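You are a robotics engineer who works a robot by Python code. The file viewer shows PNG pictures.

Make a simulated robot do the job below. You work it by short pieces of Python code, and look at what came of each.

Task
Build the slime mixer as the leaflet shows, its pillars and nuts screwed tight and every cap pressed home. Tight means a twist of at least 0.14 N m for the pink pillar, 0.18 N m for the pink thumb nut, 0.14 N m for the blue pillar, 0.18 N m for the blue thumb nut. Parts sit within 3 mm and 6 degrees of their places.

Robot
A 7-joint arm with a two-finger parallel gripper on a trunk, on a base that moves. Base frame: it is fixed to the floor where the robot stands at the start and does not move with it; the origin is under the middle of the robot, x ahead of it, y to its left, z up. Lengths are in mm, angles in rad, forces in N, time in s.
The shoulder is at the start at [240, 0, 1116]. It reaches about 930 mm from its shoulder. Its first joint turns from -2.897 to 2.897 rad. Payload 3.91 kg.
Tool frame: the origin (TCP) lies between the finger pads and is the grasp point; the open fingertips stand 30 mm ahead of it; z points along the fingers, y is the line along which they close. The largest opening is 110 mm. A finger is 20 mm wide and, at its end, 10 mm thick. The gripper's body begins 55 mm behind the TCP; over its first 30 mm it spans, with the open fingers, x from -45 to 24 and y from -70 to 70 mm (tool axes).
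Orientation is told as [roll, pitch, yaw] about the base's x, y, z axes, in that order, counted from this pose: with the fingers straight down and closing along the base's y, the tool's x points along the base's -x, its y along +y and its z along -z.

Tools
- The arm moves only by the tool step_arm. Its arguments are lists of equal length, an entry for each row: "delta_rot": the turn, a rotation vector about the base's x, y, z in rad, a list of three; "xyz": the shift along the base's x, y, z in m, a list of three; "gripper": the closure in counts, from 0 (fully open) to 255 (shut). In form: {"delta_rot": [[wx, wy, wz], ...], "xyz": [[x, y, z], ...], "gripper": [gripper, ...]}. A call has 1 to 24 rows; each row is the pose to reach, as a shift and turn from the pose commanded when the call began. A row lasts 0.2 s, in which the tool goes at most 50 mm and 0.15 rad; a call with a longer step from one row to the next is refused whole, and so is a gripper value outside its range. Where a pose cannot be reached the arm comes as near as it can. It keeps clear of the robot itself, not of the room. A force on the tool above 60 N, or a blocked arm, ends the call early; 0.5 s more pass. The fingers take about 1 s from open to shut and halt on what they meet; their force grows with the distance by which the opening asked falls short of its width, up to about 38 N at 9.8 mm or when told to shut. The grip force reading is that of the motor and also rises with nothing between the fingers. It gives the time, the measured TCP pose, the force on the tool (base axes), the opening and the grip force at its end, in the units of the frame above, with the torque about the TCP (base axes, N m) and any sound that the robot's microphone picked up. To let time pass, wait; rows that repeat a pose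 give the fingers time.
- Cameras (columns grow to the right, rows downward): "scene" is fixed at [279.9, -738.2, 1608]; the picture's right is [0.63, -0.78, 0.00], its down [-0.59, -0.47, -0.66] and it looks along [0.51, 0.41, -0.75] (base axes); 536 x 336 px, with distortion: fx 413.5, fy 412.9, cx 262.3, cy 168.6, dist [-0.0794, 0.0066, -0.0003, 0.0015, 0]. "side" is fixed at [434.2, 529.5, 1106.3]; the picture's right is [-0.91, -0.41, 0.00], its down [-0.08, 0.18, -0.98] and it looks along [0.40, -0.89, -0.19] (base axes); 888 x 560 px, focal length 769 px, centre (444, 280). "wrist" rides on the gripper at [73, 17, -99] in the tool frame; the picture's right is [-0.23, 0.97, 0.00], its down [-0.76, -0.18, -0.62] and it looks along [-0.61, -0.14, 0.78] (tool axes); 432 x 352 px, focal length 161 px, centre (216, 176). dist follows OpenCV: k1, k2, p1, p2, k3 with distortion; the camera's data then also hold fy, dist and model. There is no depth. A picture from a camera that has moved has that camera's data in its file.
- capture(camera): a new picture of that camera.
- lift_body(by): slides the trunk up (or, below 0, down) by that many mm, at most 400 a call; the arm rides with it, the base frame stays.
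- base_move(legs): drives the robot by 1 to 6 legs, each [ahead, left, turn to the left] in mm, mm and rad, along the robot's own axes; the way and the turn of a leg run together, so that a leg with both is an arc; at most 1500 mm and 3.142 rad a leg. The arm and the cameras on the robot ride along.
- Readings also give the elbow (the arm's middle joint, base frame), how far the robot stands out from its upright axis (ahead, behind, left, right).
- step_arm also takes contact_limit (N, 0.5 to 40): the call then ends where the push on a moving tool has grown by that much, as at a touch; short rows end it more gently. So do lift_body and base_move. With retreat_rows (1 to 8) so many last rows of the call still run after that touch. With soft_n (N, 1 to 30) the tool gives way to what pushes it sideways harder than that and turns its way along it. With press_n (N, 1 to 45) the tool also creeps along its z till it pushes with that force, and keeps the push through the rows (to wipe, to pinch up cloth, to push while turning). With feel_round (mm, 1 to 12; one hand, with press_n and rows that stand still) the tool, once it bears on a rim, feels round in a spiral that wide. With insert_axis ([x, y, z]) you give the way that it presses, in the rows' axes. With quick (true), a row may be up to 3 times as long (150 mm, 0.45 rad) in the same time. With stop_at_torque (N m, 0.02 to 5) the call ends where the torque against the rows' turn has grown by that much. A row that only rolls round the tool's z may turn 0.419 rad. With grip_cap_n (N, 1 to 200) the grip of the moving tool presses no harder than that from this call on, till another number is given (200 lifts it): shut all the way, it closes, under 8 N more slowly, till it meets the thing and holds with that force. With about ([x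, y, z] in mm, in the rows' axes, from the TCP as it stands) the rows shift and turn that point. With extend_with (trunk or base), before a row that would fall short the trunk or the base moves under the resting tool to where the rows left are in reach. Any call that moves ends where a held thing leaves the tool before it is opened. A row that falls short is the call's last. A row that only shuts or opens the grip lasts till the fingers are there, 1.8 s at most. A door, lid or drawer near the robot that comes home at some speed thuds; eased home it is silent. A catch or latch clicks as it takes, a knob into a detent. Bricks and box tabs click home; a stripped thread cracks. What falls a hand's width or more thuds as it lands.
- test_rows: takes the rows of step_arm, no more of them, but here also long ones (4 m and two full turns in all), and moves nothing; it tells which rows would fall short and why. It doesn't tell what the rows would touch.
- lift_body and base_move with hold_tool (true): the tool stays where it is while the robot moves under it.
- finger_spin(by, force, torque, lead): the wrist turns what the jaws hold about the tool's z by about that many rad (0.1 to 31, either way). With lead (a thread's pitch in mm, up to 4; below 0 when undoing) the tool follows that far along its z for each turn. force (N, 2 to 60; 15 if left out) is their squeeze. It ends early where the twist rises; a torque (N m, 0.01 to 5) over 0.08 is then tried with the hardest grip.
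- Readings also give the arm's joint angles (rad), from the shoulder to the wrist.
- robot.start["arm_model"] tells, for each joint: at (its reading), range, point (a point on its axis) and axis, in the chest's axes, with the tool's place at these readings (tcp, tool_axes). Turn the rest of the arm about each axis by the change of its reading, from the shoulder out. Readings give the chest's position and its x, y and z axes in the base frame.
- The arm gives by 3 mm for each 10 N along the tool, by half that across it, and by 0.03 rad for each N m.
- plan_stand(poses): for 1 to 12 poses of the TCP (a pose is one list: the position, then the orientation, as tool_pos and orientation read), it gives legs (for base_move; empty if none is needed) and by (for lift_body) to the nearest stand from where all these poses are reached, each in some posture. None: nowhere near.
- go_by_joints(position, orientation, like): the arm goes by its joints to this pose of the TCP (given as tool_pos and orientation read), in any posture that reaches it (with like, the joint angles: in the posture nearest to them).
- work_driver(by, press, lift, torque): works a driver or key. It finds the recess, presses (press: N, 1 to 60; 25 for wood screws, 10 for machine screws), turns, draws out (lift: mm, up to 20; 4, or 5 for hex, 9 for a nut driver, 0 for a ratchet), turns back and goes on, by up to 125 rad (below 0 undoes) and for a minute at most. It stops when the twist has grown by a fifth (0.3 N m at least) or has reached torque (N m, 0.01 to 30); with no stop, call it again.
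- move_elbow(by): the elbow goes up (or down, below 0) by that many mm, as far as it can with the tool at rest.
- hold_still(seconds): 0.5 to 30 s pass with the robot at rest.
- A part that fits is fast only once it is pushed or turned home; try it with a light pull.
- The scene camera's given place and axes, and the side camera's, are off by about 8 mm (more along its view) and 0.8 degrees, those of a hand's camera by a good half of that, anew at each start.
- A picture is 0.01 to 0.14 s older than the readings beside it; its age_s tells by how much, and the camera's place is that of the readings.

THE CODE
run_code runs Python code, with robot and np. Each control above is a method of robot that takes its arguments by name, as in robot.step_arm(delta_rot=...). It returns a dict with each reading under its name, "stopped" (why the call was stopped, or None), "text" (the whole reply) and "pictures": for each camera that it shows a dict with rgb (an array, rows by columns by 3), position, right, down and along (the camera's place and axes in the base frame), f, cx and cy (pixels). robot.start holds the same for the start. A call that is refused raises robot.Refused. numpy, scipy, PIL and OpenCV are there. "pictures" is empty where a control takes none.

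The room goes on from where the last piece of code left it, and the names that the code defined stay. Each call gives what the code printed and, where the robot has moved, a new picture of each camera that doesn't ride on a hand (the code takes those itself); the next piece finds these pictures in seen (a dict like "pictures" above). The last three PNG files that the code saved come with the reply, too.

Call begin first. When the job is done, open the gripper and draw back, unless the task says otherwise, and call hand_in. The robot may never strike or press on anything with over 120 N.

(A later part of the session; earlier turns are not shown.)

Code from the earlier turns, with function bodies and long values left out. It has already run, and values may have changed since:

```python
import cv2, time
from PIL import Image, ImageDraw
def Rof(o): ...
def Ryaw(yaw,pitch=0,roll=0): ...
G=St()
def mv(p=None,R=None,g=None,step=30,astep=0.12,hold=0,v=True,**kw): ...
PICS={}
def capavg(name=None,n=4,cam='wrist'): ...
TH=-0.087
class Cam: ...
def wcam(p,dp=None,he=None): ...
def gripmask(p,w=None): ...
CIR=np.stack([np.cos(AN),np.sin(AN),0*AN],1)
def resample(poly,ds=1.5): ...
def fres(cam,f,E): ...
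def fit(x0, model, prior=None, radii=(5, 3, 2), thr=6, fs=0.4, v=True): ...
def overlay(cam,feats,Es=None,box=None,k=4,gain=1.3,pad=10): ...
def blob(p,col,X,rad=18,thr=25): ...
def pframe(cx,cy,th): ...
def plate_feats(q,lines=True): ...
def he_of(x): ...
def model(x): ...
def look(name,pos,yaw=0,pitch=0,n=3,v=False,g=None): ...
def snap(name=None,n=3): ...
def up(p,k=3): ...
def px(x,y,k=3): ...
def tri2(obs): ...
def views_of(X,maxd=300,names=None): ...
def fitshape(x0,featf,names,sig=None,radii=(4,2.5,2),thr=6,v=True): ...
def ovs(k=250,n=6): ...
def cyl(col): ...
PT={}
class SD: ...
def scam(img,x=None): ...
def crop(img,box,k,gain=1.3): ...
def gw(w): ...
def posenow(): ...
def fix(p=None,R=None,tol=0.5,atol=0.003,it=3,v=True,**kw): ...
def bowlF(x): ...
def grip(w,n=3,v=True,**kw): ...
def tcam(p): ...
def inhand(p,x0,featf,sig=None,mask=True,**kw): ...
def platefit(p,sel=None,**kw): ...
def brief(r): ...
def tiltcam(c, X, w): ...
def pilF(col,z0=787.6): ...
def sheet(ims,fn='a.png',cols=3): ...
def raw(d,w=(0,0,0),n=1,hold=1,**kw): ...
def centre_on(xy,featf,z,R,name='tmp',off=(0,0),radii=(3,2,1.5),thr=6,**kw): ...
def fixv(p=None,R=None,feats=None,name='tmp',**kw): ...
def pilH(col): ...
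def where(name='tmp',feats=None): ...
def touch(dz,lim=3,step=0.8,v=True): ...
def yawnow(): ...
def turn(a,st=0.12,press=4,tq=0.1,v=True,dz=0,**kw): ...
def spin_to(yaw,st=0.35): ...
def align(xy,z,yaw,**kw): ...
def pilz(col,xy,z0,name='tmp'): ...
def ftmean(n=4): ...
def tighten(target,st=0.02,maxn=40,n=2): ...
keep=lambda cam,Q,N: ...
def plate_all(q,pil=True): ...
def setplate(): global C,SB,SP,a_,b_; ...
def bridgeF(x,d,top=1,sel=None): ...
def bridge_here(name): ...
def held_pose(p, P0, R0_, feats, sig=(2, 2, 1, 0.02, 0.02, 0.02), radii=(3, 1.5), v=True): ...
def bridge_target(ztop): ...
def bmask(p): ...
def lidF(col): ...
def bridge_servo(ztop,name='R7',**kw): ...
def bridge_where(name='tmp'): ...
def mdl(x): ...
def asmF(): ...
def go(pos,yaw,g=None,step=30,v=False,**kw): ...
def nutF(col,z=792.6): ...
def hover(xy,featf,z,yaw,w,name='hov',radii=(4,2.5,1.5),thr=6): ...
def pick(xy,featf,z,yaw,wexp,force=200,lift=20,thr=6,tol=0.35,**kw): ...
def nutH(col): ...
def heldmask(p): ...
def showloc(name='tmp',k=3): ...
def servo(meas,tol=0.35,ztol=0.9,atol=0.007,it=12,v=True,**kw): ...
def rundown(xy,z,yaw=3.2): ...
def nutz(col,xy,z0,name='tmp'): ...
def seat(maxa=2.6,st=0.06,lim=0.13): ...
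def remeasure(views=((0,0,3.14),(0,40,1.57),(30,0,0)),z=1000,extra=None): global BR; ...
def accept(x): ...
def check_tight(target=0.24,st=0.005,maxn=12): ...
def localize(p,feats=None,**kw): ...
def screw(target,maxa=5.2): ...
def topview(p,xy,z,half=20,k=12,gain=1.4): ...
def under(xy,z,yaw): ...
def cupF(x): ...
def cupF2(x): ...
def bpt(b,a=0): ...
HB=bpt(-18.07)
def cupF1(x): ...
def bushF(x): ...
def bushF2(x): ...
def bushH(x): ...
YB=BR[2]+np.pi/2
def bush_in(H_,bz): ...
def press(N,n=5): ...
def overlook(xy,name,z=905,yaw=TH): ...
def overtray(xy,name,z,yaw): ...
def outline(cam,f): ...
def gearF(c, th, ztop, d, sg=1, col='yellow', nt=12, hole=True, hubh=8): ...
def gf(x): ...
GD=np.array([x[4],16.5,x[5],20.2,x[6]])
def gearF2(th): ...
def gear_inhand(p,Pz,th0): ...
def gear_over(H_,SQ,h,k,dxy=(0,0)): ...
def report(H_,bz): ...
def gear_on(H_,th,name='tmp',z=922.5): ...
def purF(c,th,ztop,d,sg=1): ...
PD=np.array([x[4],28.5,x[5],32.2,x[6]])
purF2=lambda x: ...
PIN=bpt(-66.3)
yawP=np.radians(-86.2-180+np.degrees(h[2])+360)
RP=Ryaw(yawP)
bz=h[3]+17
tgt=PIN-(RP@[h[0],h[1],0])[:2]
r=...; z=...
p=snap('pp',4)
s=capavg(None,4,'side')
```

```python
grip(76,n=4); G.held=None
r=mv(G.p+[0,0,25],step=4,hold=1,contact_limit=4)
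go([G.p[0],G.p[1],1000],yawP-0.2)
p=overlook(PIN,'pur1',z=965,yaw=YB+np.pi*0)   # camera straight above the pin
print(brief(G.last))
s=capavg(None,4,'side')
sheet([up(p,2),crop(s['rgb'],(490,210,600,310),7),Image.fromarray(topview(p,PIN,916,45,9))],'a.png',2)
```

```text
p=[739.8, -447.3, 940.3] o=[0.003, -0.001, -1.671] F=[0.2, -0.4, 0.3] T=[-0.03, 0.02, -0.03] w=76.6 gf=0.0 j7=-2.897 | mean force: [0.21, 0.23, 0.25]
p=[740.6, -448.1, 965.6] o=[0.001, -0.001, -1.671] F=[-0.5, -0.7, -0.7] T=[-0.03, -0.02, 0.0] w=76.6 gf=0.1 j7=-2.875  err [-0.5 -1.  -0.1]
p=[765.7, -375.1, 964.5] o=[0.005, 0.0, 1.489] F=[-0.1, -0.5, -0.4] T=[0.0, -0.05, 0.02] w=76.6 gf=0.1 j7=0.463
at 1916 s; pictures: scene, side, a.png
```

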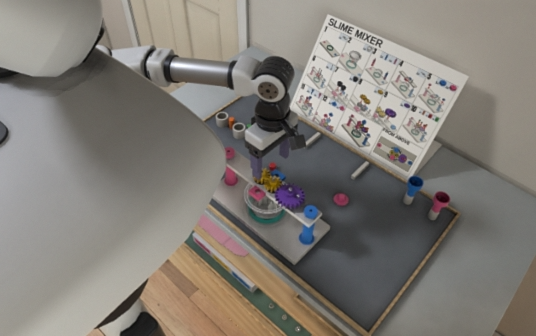

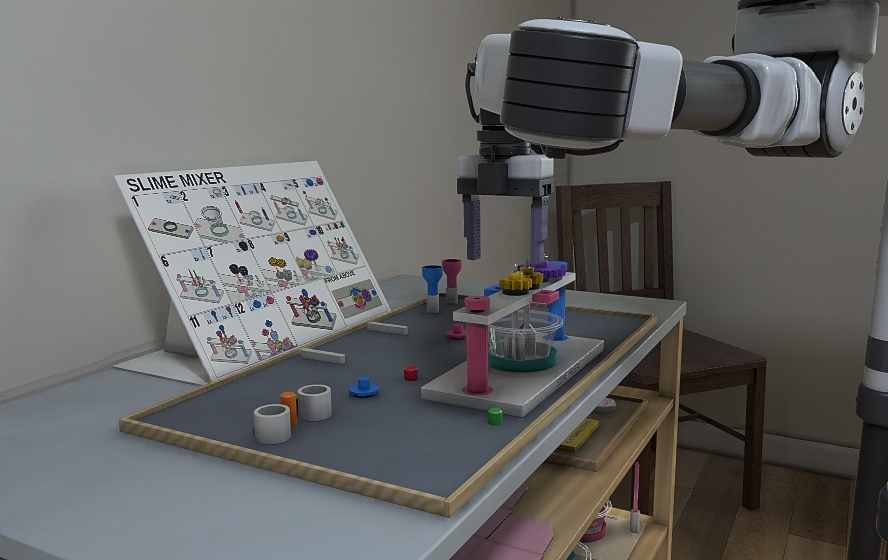

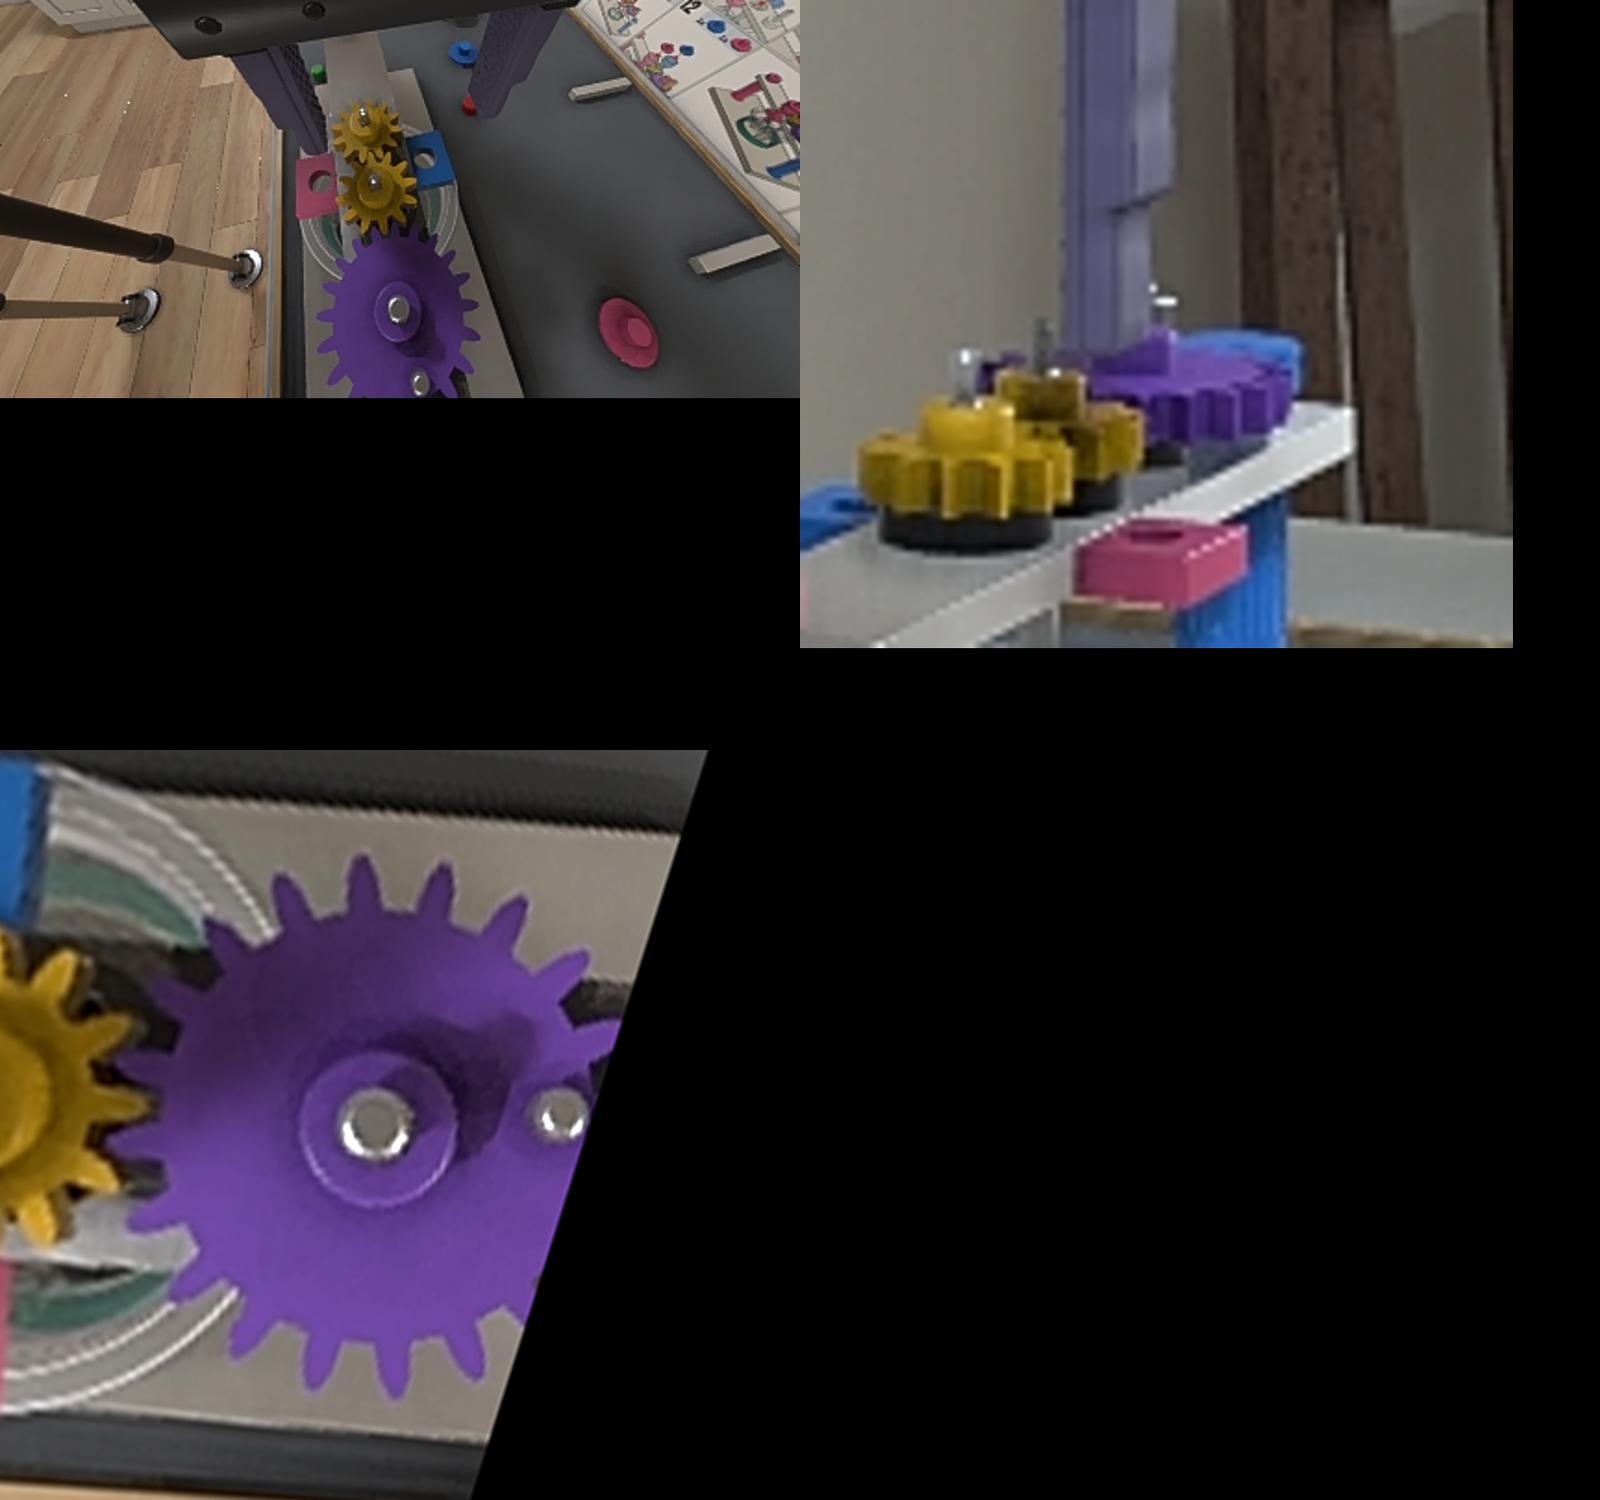

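```python
go([G.p[0],G.p[1],990],YB)
q=under(bpt(-86),985,YB); go(q,YB); snap('pur2',6); localize(PICS['pur2'])
go([PIN[0]-5,PIN[1],975],np.pi+TH,g=0); snap('pur3',6); localize(PICS['pur3'])
go([PIN[0]+5,PIN[1],975],TH); snap('pur4',6); localize(PICS['pur4'])
ks=['pur1','pur2','pur3','pur4']
x0=np.array([*PIN,np.radians(-86.2),925])
xp=fit(x0,lambda x:[(wcam(PICS[k]),PICS[k]['mask'],purF(x[:2],x[2],x[3],PD)) for k in ks],lambda x:(x-x0)/[1,1,.1,3],radii=(3,2,1.5)); print(xp[:2]-PIN,np.degrees(xp[2]),xp[3])
x0=np.array([*HB,np.radians(-4),922.5])
xb=fit(x0,lambda x:[(wcam(PICS[k]),PICS[k]['mask'],gearF(x[:2],x[2],x[3],GD,hole=False)) for k in ks],lambda x:(x-x0)/[1,1,.1,3],radii=(3,2,1.5)); print(xb[:2]-HB,np.degrees(xb[2]),xb[3])
s=capavg(None,4,'side')
def zoom(k,X,half=45,kk=7):
    c=wcam(PICS[k]); u,v=c.proj(np.array([X],float))[0]; im=crop(PICS[k]['rgb'],(int(u-half),int(v-half),int(u+half),int(v+half)),kk); return im
sheet([zoom(k,[*bpt(-70),920]) for k in ks]+[crop(s['rgb'],(490,220,600,310),6)],'a.png',3)
```

```text
n 236 med|e| 0.15 inl 0.89
  loc [ 0.33 -0.    0.42  0.2   0.11  0.72]
n 327 med|e| 0.24 inl 0.89
  loc [ 1.29 -0.33 -0.24  0.43  0.19 -0.04]
n 339 med|e| 0.16 inl 0.89
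  loc [ 0.17  0.73 -0.11  0.25 -0.37 -1.19]
n 436 med|e| 0.18 inl 0.92
[-0.19 -0.33] -86.32652431018707 923.8538118983663
n 141 med|e| 0.15 inl 1.00
[-0.29  0.32] -3.7394871094504354 922.6084600379119
at 1926 s; pictures: scene, side, a.png
```

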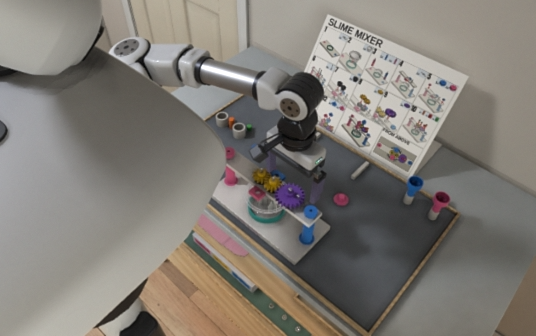

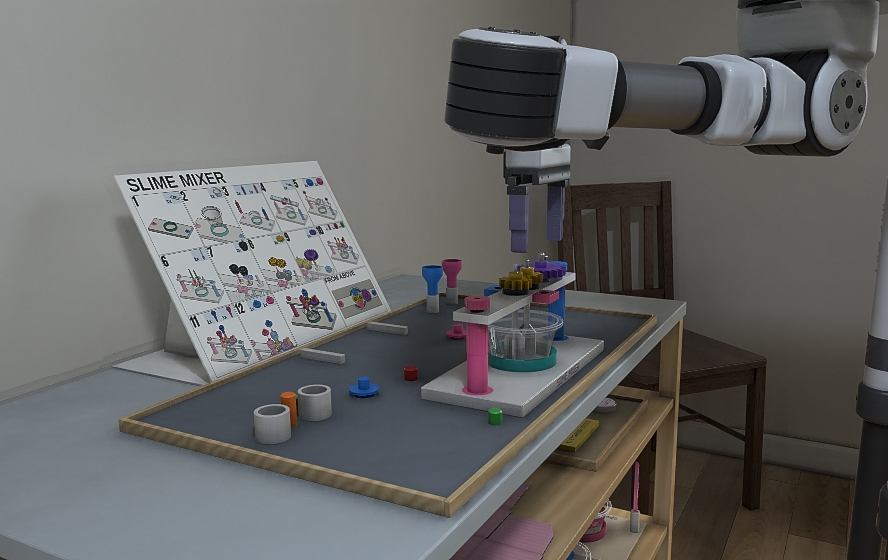

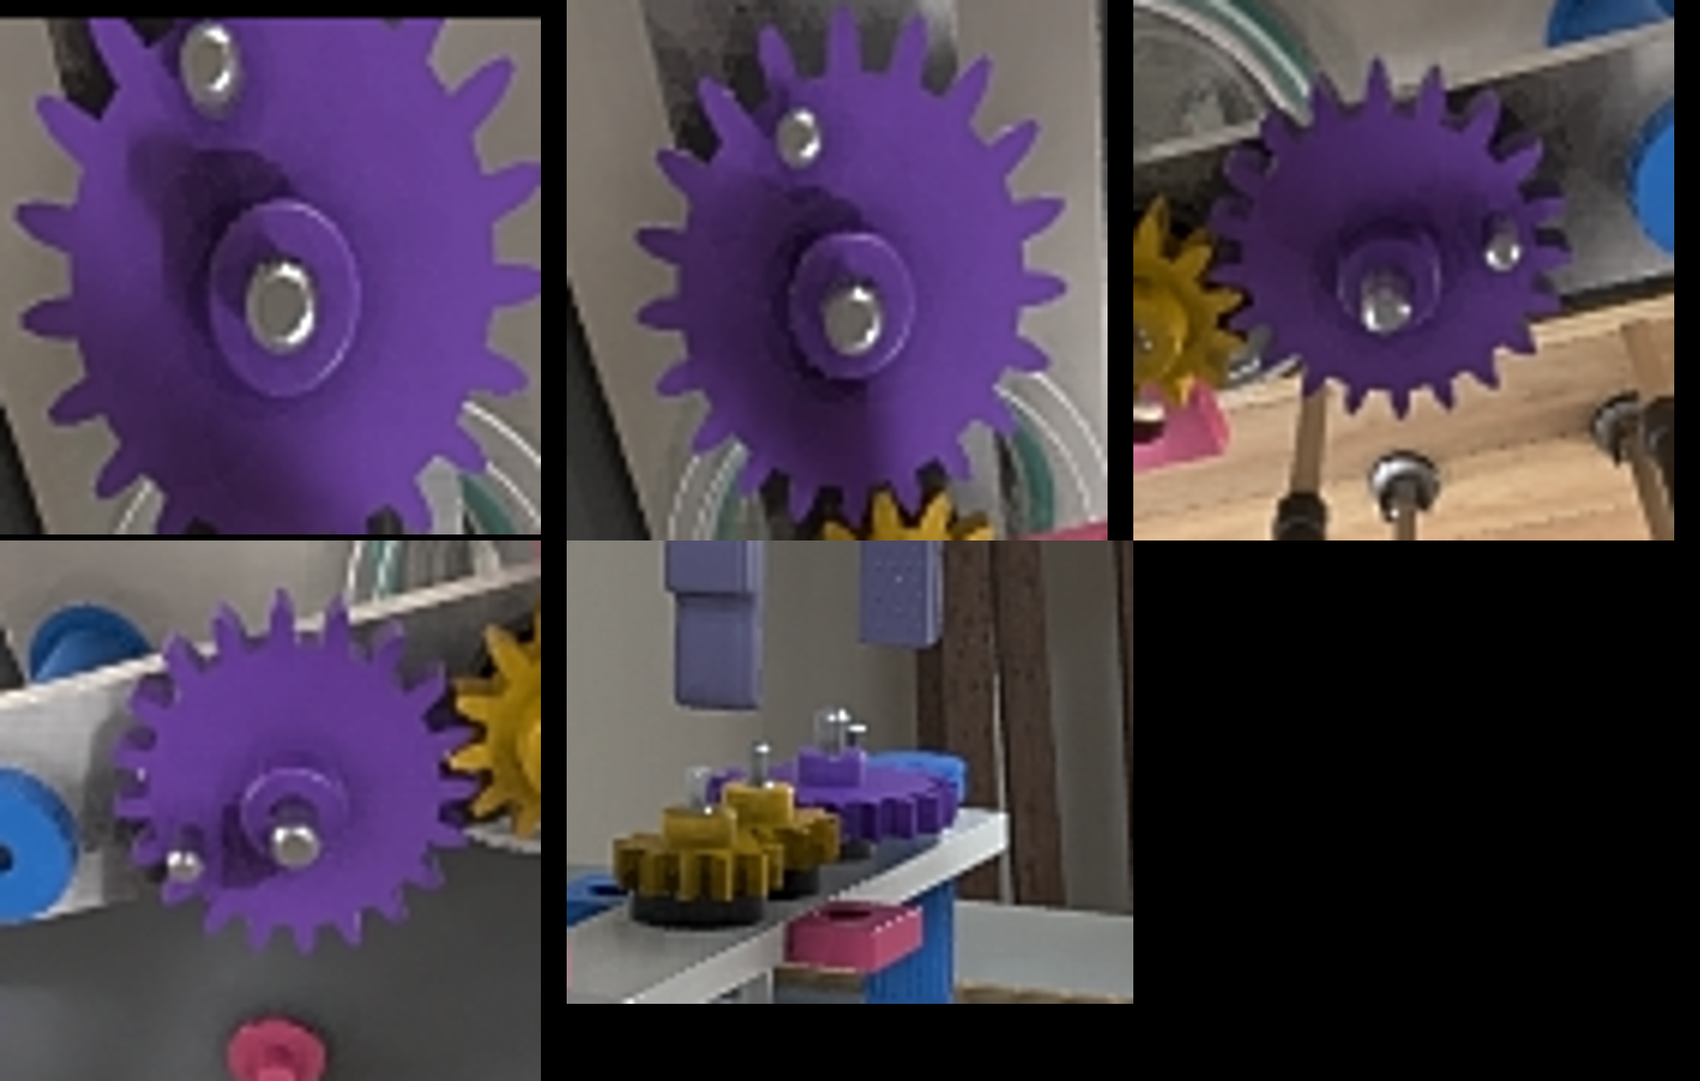

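```python
CR=xp[:2]+20*np.array([np.cos(xp[2]),np.sin(xp[2])]); print(CR)
def tv(k,xy,z,half=8,kk=25,rs=(3,)):
    im=topview(PICS[k],xy,z,half,kk).copy(); c=int(half*kk)
    for r_ in rs: cv2.circle(im,(c,c),int(r_*kk),(0,255,0),1)
    cv2.drawMarker(im,(c,c),(255,0,0),cv2.MARKER_CROSS,20,1); return Image.fromarray(im)
sheet([tv(k,CR,929) for k in ks]+[tv(k,PIN,934,rs=(3.7,)) for k in ks]+[tv(k,PIN,924,12,16.6,rs=(8.5,)) for k in ks],'a.png',4)
for k in ks: print(wcam(PICS[k]).o)
```

```text
[ 742.8  -466.78]
[ 742.85 -447.61 1068.88]
[ 743.23 -465.68 1089.65]
[ 811.26 -472.78 1079.67]
[ 673.42 -421.51 1079.25]
at 1926 s; pictures: a.png
```

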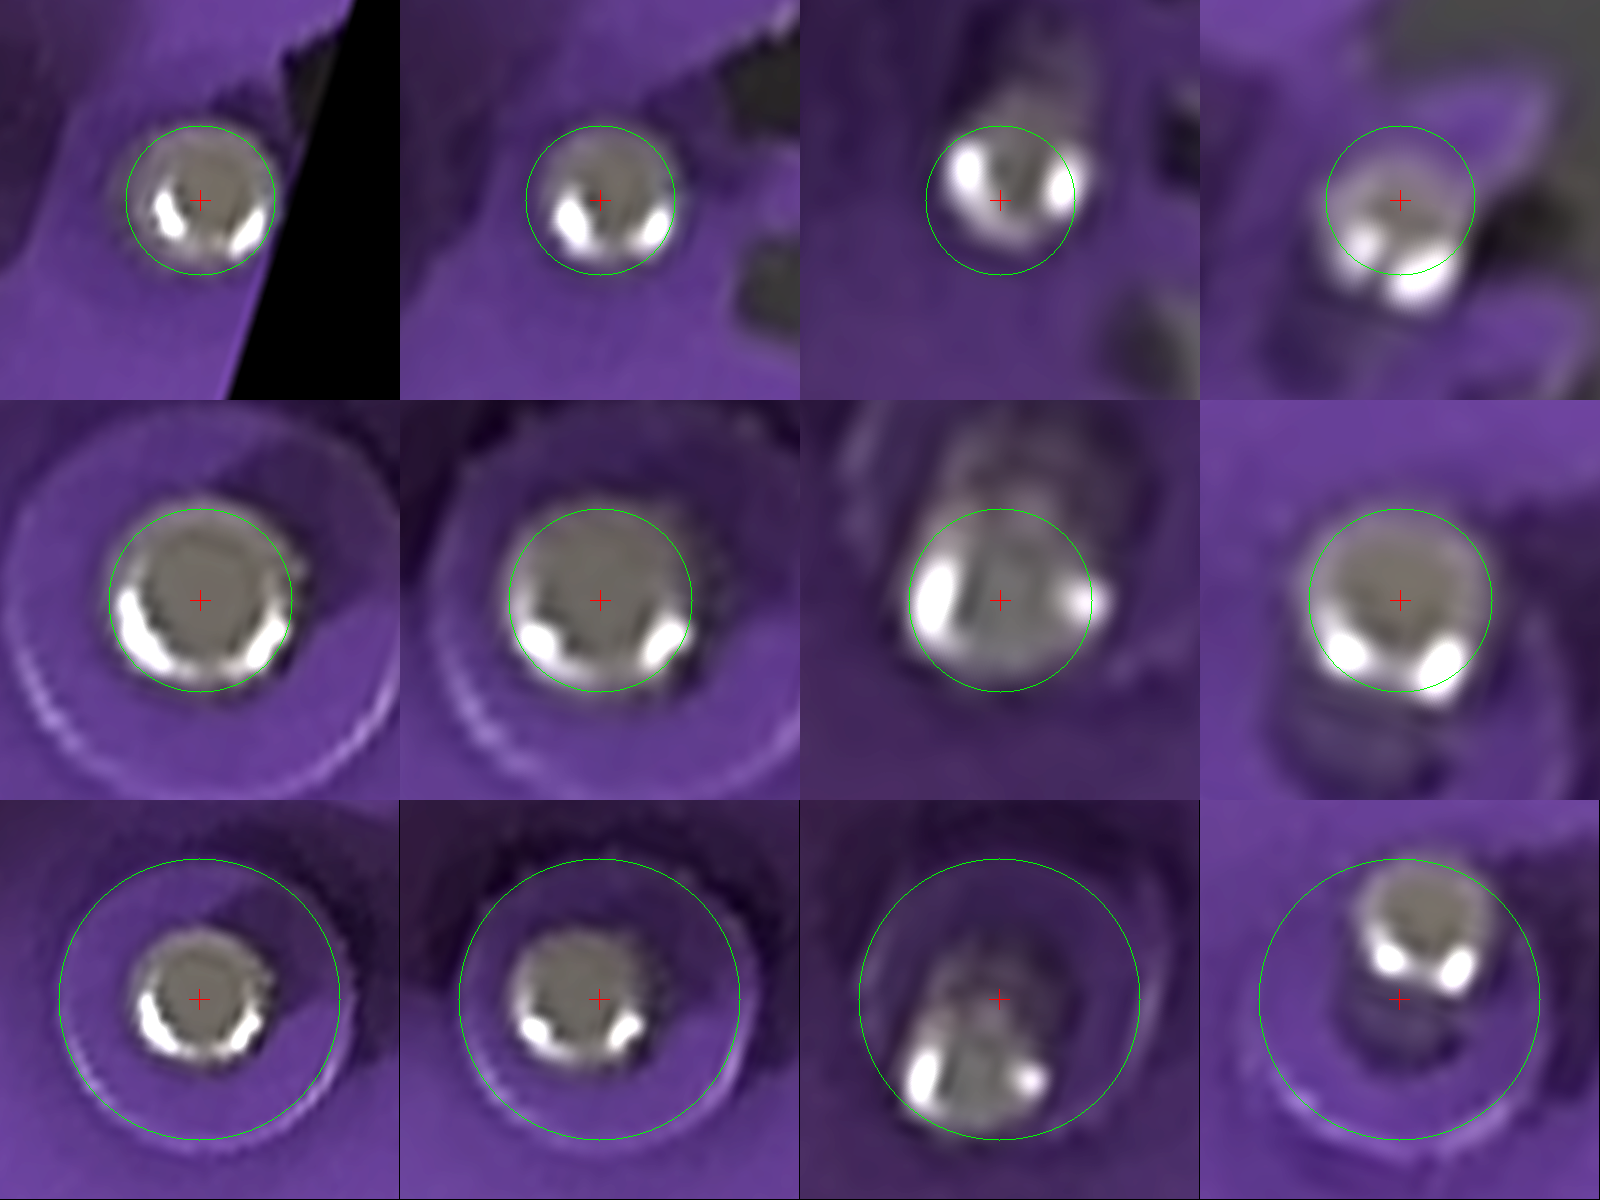

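```python
CRANK=CR+[0.25,-0.4]; PIN2=PIN+[0.2,0]
go([G.p[0],G.p[1],1005],TH)
o=PT['orange']; go([o[0],o[1],1005],1.5,g=gw(40))
xo=hover(o,cyl('orange'),875,1.5,40,name='or1')
ims=[up(PICS['or1'],2)]+ovs(6,1)
s=capavg(None,4,'side')
sheet(ims+[crop(s['rgb'],(230,330,360,460),5)],'a.png',2)
```

```text
n 40 med|e| 0.15 inl 1.00
   hover fit [ 918.78 -115.77  789.73  823.      7.87] [ 1.22 -0.85 -0.03 -0.14  0.27]
at 1932 s; pictures: scene, side, a.png
```

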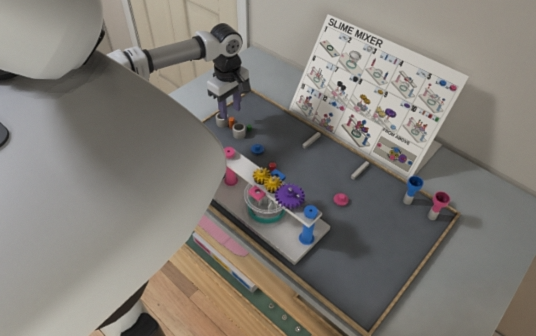

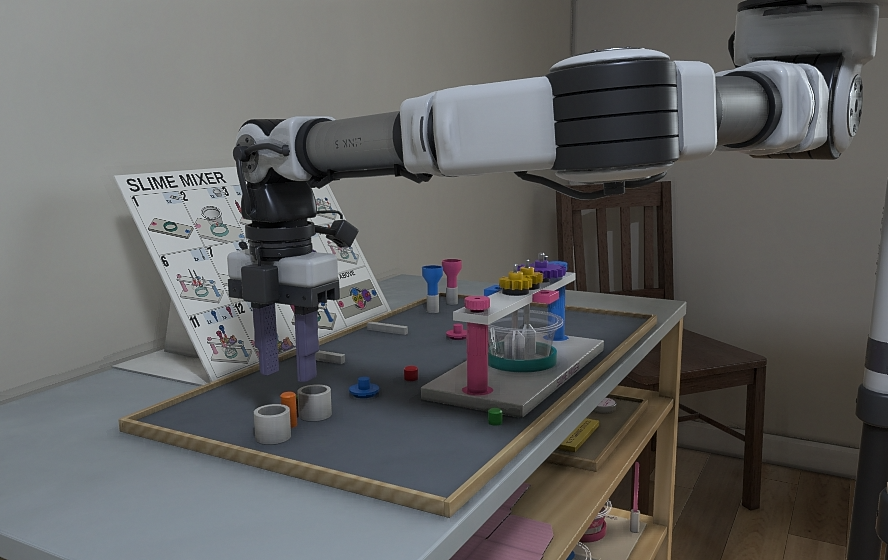

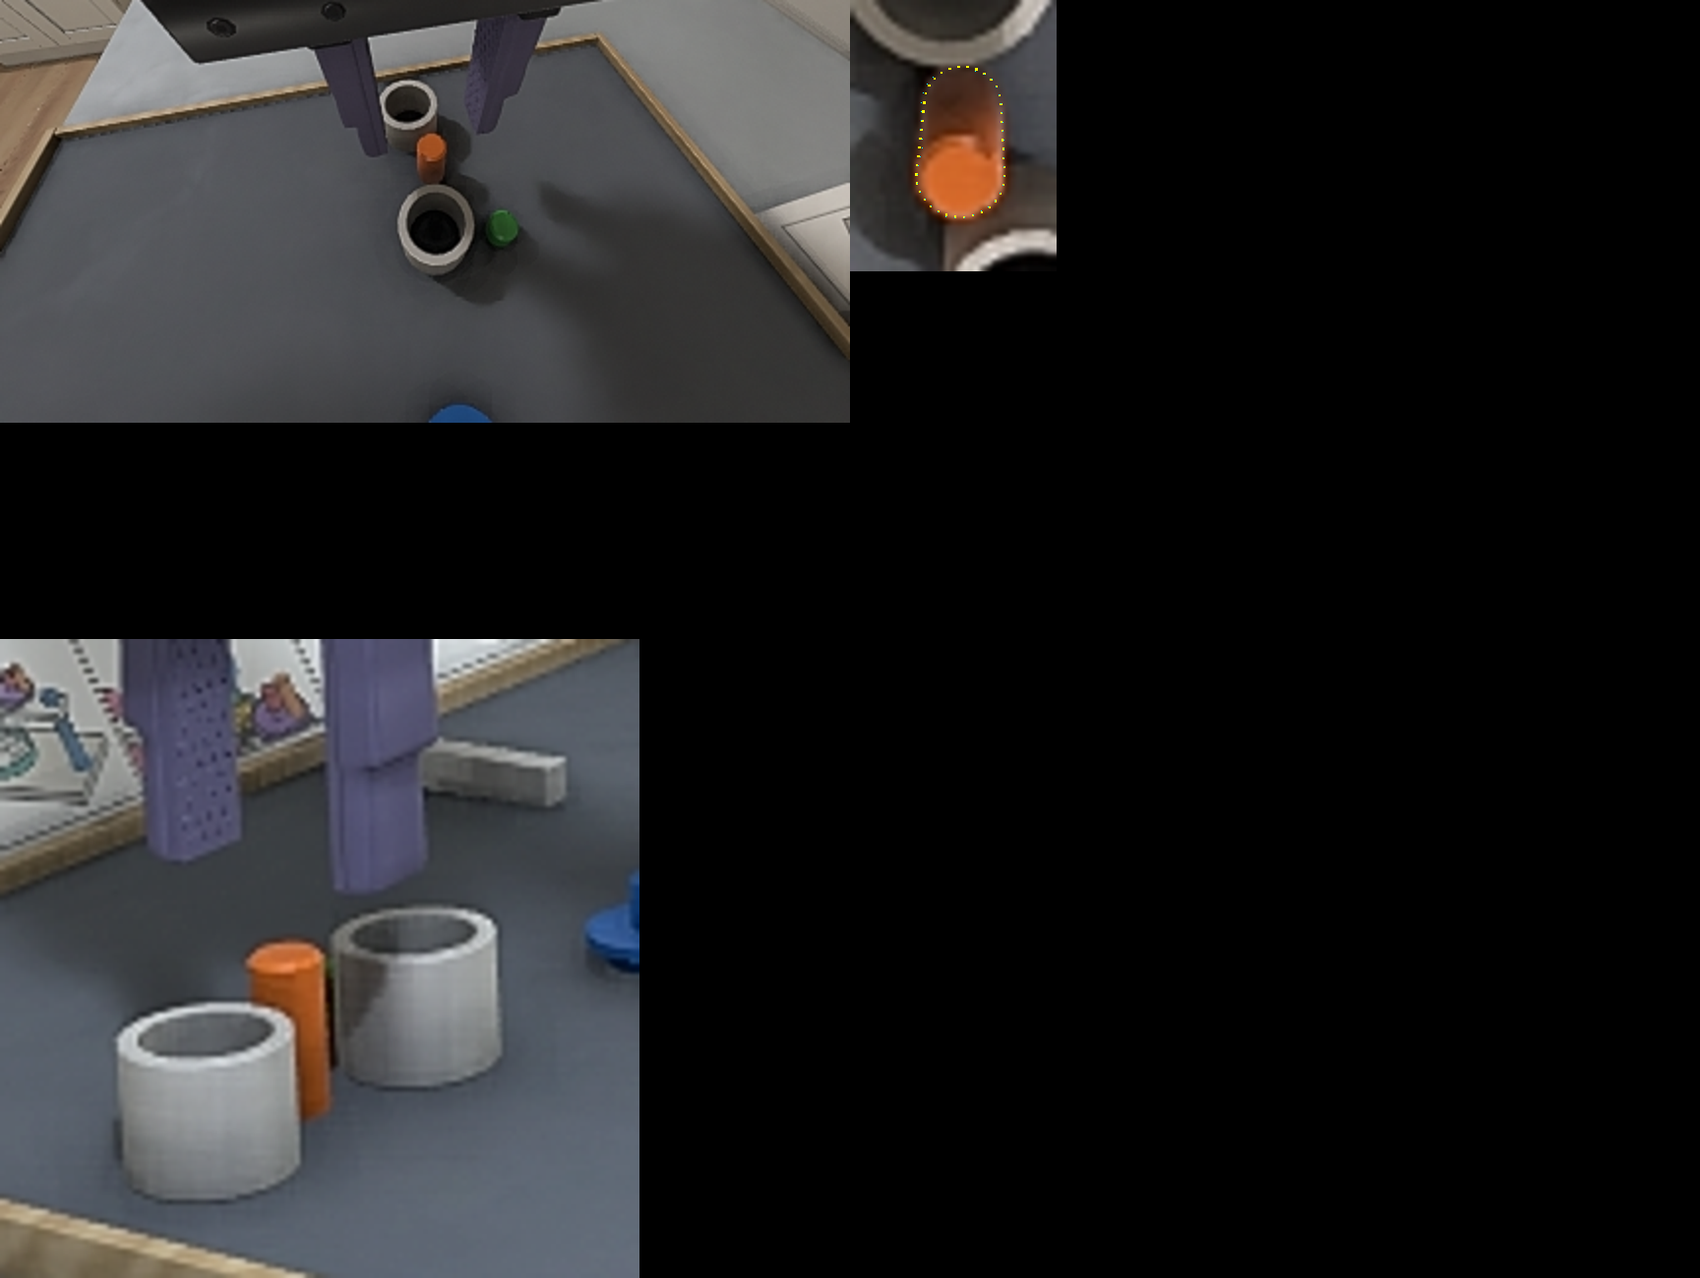

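```python
grip(30,n=2,v=False)
def cylz(col,z0,z1): return lambda x:[('out',col,[(x[0],x[1],z0,x[2]),(x[0],x[1],z1,x[2])])]
fo=cylz('orange',789.6,823)
Pz=pick([xo[0],xo[1],7.8],fo,832,1.5,15.6,lift=45)
print(Pz,brief(G.last))
p=snap('oh',4)
zb,zt=Pz-789.6,Pz-823
def tcyl(col): return lambda x:[('out',col,[(x[0],x[1],x[2],x[4]),(x[0],x[1],x[3],x[4])])]
ho=inhand(p,[0,0,zb,zt,7.8],tcyl('orange'),sig=[2,2,.3,.3,.5],mask=False,radii=(3,2,1.5)); print(ho,zb,zt)
s=capavg(None,4,'side')
sheet([up(p,2)]+ovs(10,1)+[crop(s['rgb'],(230,310,360,440),5)],'a.png',2)
```

```text
servo 3 e [ 0.29 -0.17  0.09] w [-0.32 -0.19 -6.98]
   part at [ 918.29 -115.33    7.74] edges 47
p=[918.2, -115.2, 831.7] o=[0.0, 0.0, 1.507] F=[0.4, 0.4, -0.2] T=[-0.02, 0.03, -0.02] w=14.4 gf=37.8 j7=1.328 | mean force: [0.05, 0.05, -0.05]
831.9095129414657 p=[918.1, -115.0, 876.8] o=[0.0, 0.0, 1.507] F=[-0.8, 0.0, 0.2] T=[-0.01, 0.03, 0.01] w=14.4 gf=37.9 j7=1.325
n 45 med|e| 0.25 inl 0.84
[-0.38 -0.77 42.35  8.87  6.78] 42.30951294146564 8.909512941465664
at 1943 s; pictures: scene, side, a.png
```

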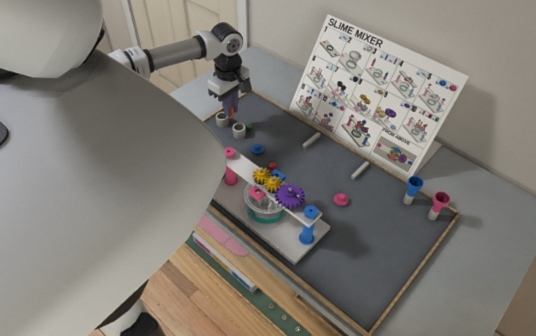

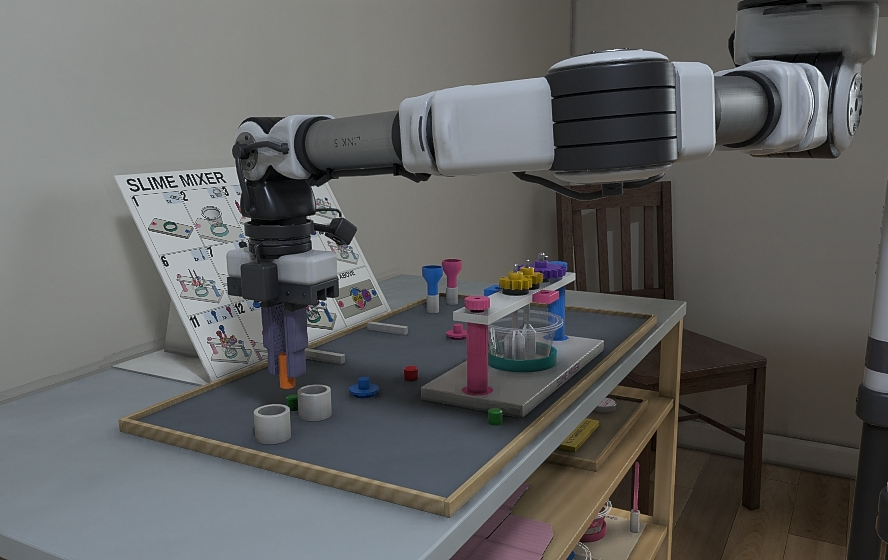

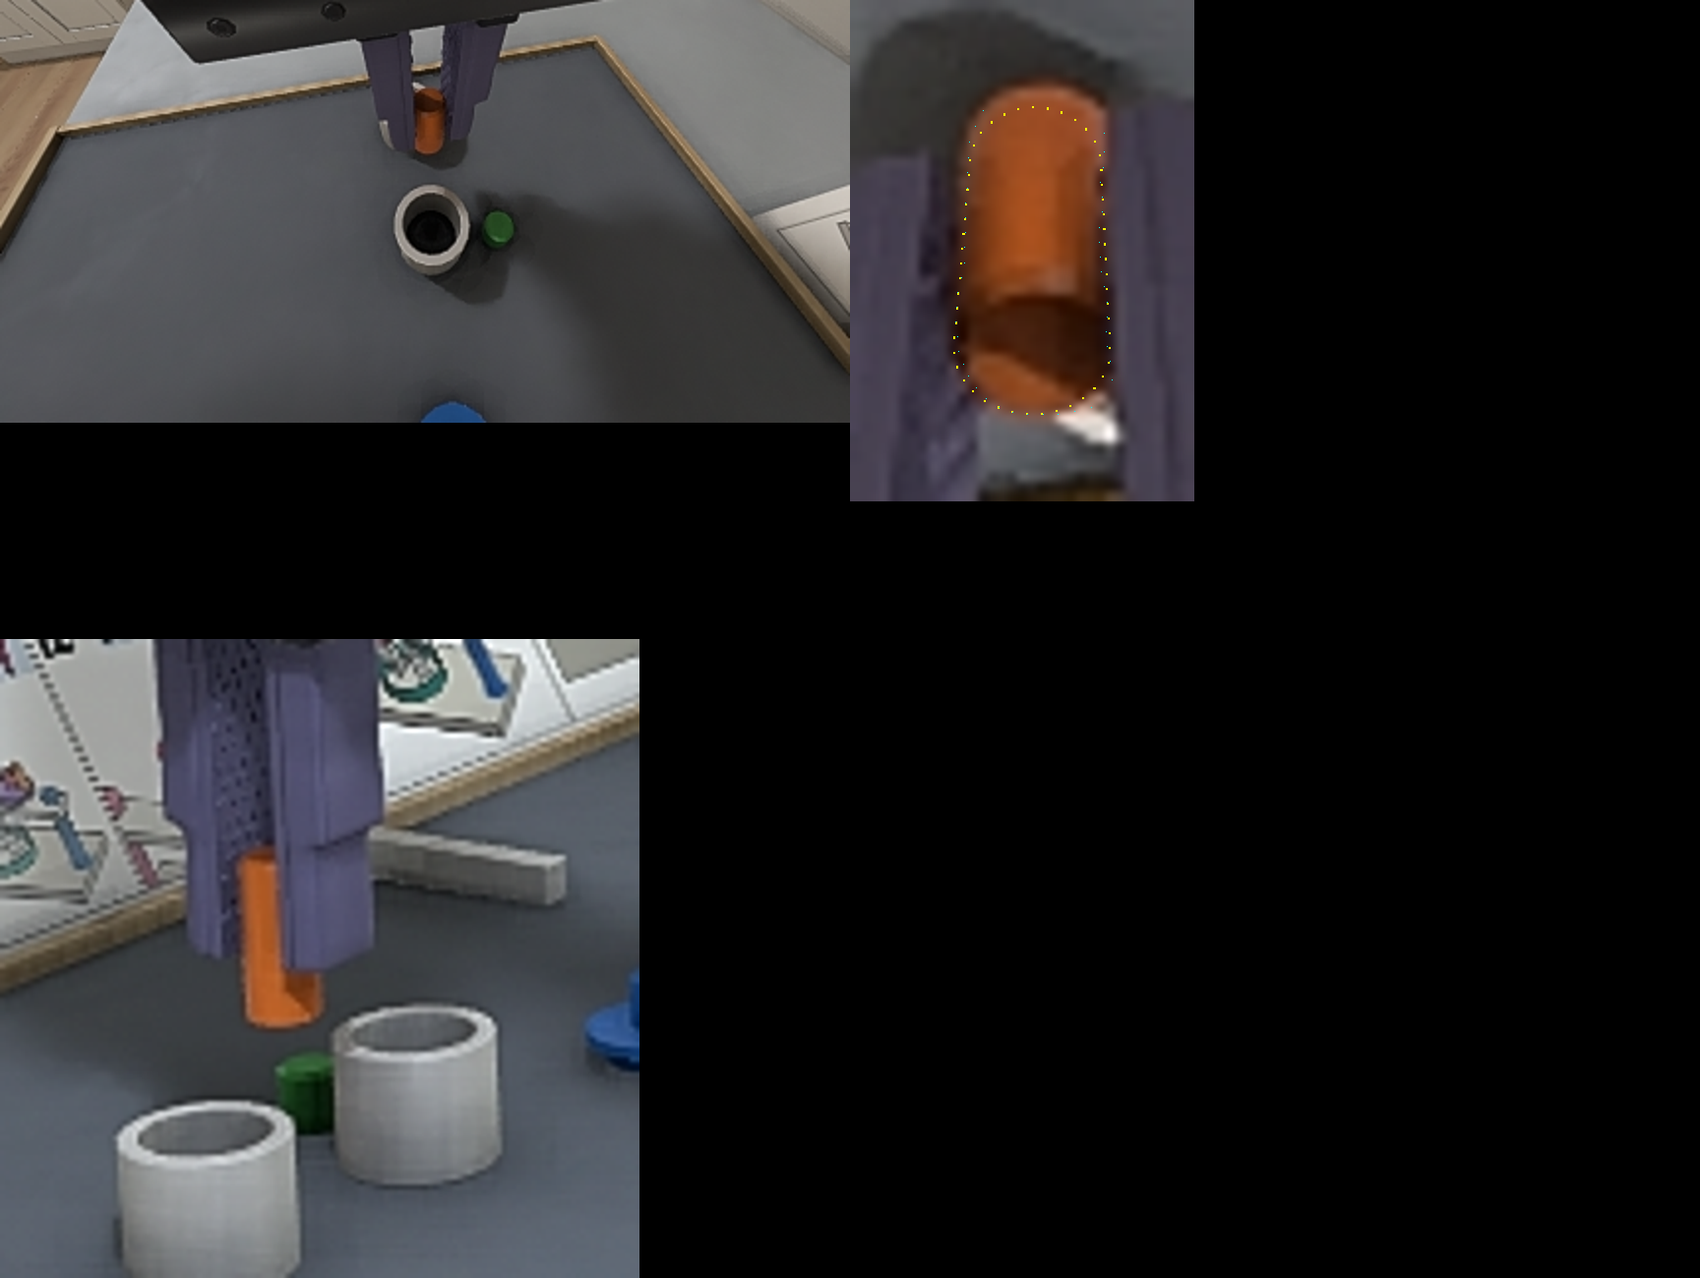

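```python
SP=np.array([690.,0,990])
sc_o=np.array([434.2,529.5,1106.3]); dv=SP-sc_o; va=np.arctan2(dv[1],dv[0]); print(np.degrees(va))
# yaw where tool x is along the view (gap seen) and across it
y1=va+np.pi; y2=va+np.pi/2; print(y1,y2)
go([G.p[0],G.p[1],990],1.5)
def showside(name,yaws=(y1,y2)):
    out=[]
    for y in yaws:
        r=go(SP,y); robot.hold_still(seconds=0.5); s=capavg(None,8,'side'); s['P']=np.array(r['tool_pos']); s['Rt']=Rof(r['orientation']); out.append(s)
    PICS[name]=out; return out
S=showside('oside')
def sideview(s,half=(30,45),k=10,zc=20,gain=1.3):
    c=scam(s); P,Rt=s['P'],s['Rt']; d=P-c.o; d[2]=0; d/=np.linalg.norm(d); rt=np.array([d[1],-d[0],0])
    U,V=np.meshgrid(np.arange(-half[0],half[0],1/k),np.arange(-half[1],half[1],1/k)+zc)
    X=P+U[...,None]*rt+V[...,None]*np.array([0,0,-1.]); uv=c.proj(X).astype(np.float32)
    im=cv2.remap(s['rgb'].astype(np.float32),uv[...,0],uv[...,1],cv2.INTER_CUBIC); im=np.clip(im*gain,0,255).astype(np.uint8)
    for z in range(-20,70,10):
        v=int((z-zc+half[1])*k); cv2.line(im,(0,v),(25,v),(255,255,0),1); cv2.putText(im,str(z),(28,v+4),0,.45,(255,255,0),1)
    for u in range(-20,21,10):
        x=int((u+half[0])*k); cv2.line(im,(x,im.shape[0]-25),(x,im.shape[0]),(255,255,0),1)
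    print('right in tool axes',Rt.T@rt,'elev',np.degrees(np.arctan2(c.o[2]-P[2]+30,np.linalg.norm((P-c.o)[:2]))))
    return im
sheet([Image.fromarray(sideview(s,k=13)) for s in S],'a.png',2)
```

```text
-64.21493900891949
2.0208305389168038 0.4500342121219072
right in tool axes [-0.01  1.    0.  ] elev 13.486848407174694
right in tool axes [ 1.    0.01 -0.  ] elev 13.300585671724328
at 1951 s; pictures: scene, side, a.png
```

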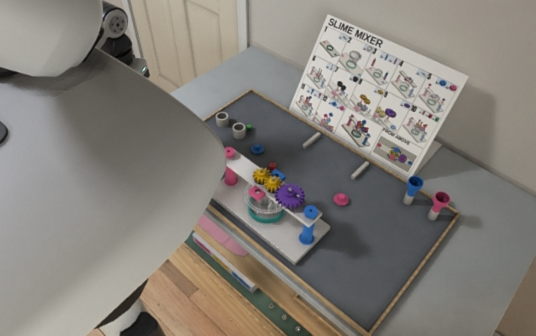

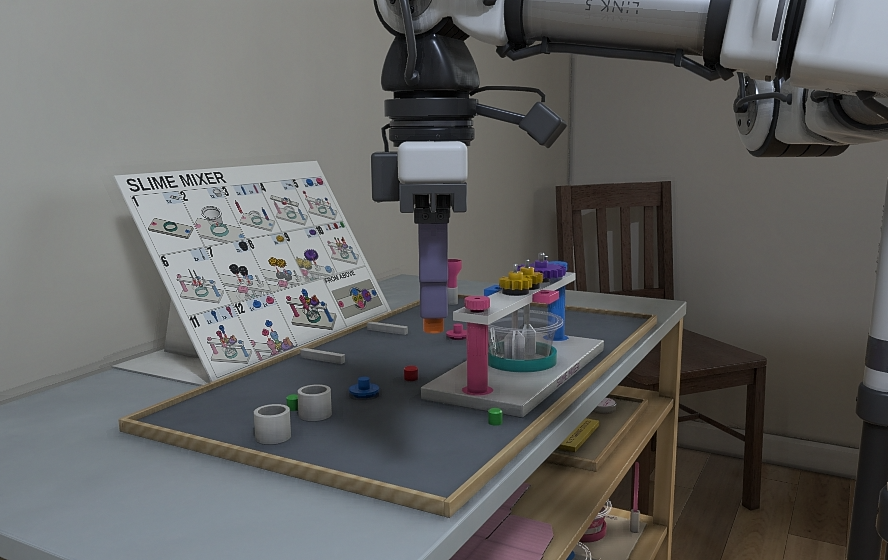

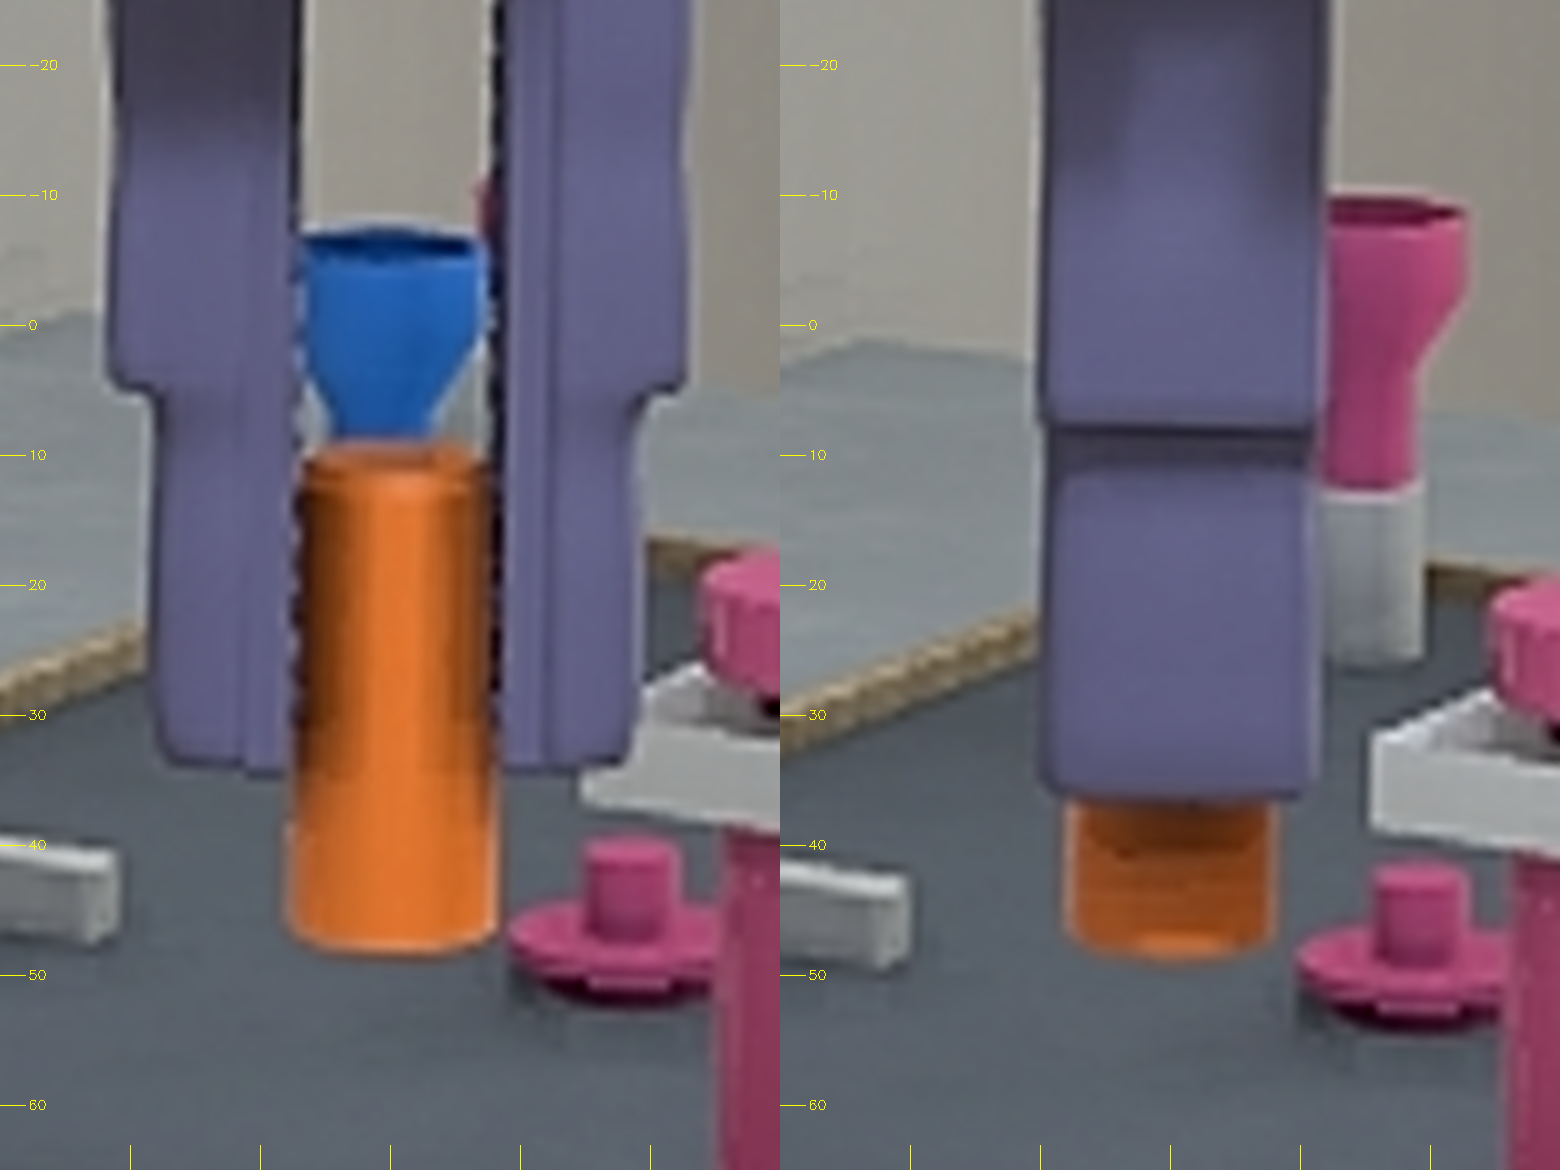

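```python
def drawt(p,circs,k=10,half=28,ctr=None):
    c=tcam(p); u,v=c.proj(np.array([ctr if ctr is not None else [0,0,28.]],float))[0]; u0,v0=int(u-half),int(v-half)
    im=np.clip(p['rgb'][v0:v0+2*half,u0:u0+2*half]*1.4,0,255).astype(np.uint8); im=cv2.resize(im,None,fx=k,fy=k,interpolation=cv2.INTER_CUBIC)
    for q in circs:
        for a,b in c.proj(np.array(q[:3])+CIR*q[3])[::2]: cv2.circle(im,(int((a-u0+.5)*k),int((b-v0+.5)*k)),1,(255,255,0),-1)
    return Image.fromarray(im)
ho=np.array([-0.5,0,44.7,8.7,8.0])
G.held=[(ho[0],ho[1],ho[2],8.5),(ho[0],ho[1],ho[3],8.5)]
go([SP[0],SP[1],1005],YB)
RB=Ryaw(YB); tgt=CRANK-(RB@[ho[0],ho[1],0])[:2]
go([tgt[0],tgt[1],1005],YB,step=25)
r=mv([tgt[0],tgt[1],933+ho[2]],RB,step=6,hold=1,contact_limit=3)
fixv([tgt[0],tgt[1],930+ho[2]],RB,tol=0.25,contact_limit=3); report(tgt,ho[2])
p=snap('oc',4); localize(p)
s=capavg(None,4,'side')
sheet([drawt(PICS['oh'],[(ho[0],ho[1],ho[2],8),(ho[0],ho[1],ho[3],7.5)]),up(p,2),crop(s['rgb'],(500,210,590,300),8)],'a.png',2)
```

```text
p=[742.7, -466.0, 978.9] o=[0.003, -0.003, 1.486] F=[0.3, -0.2, 0.8] T=[0.01, 0.02, -0.01] w=14.4 gf=38.3 j7=0.202  err [-0.31  1.68  1.2 ]
   servo 2 e [-0.03  0.26  0.32] w [-4.76 -4.28 -1.39]
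   off [ 0.05 -0.26] bottom z 929.6798183705383
n 166 med|e| 0.09 inl 0.95
  loc [ 0.05  0.22  0.18  0.23 -0.26  0.6 ]
at 1960 s; pictures: scene, side, a.png
```

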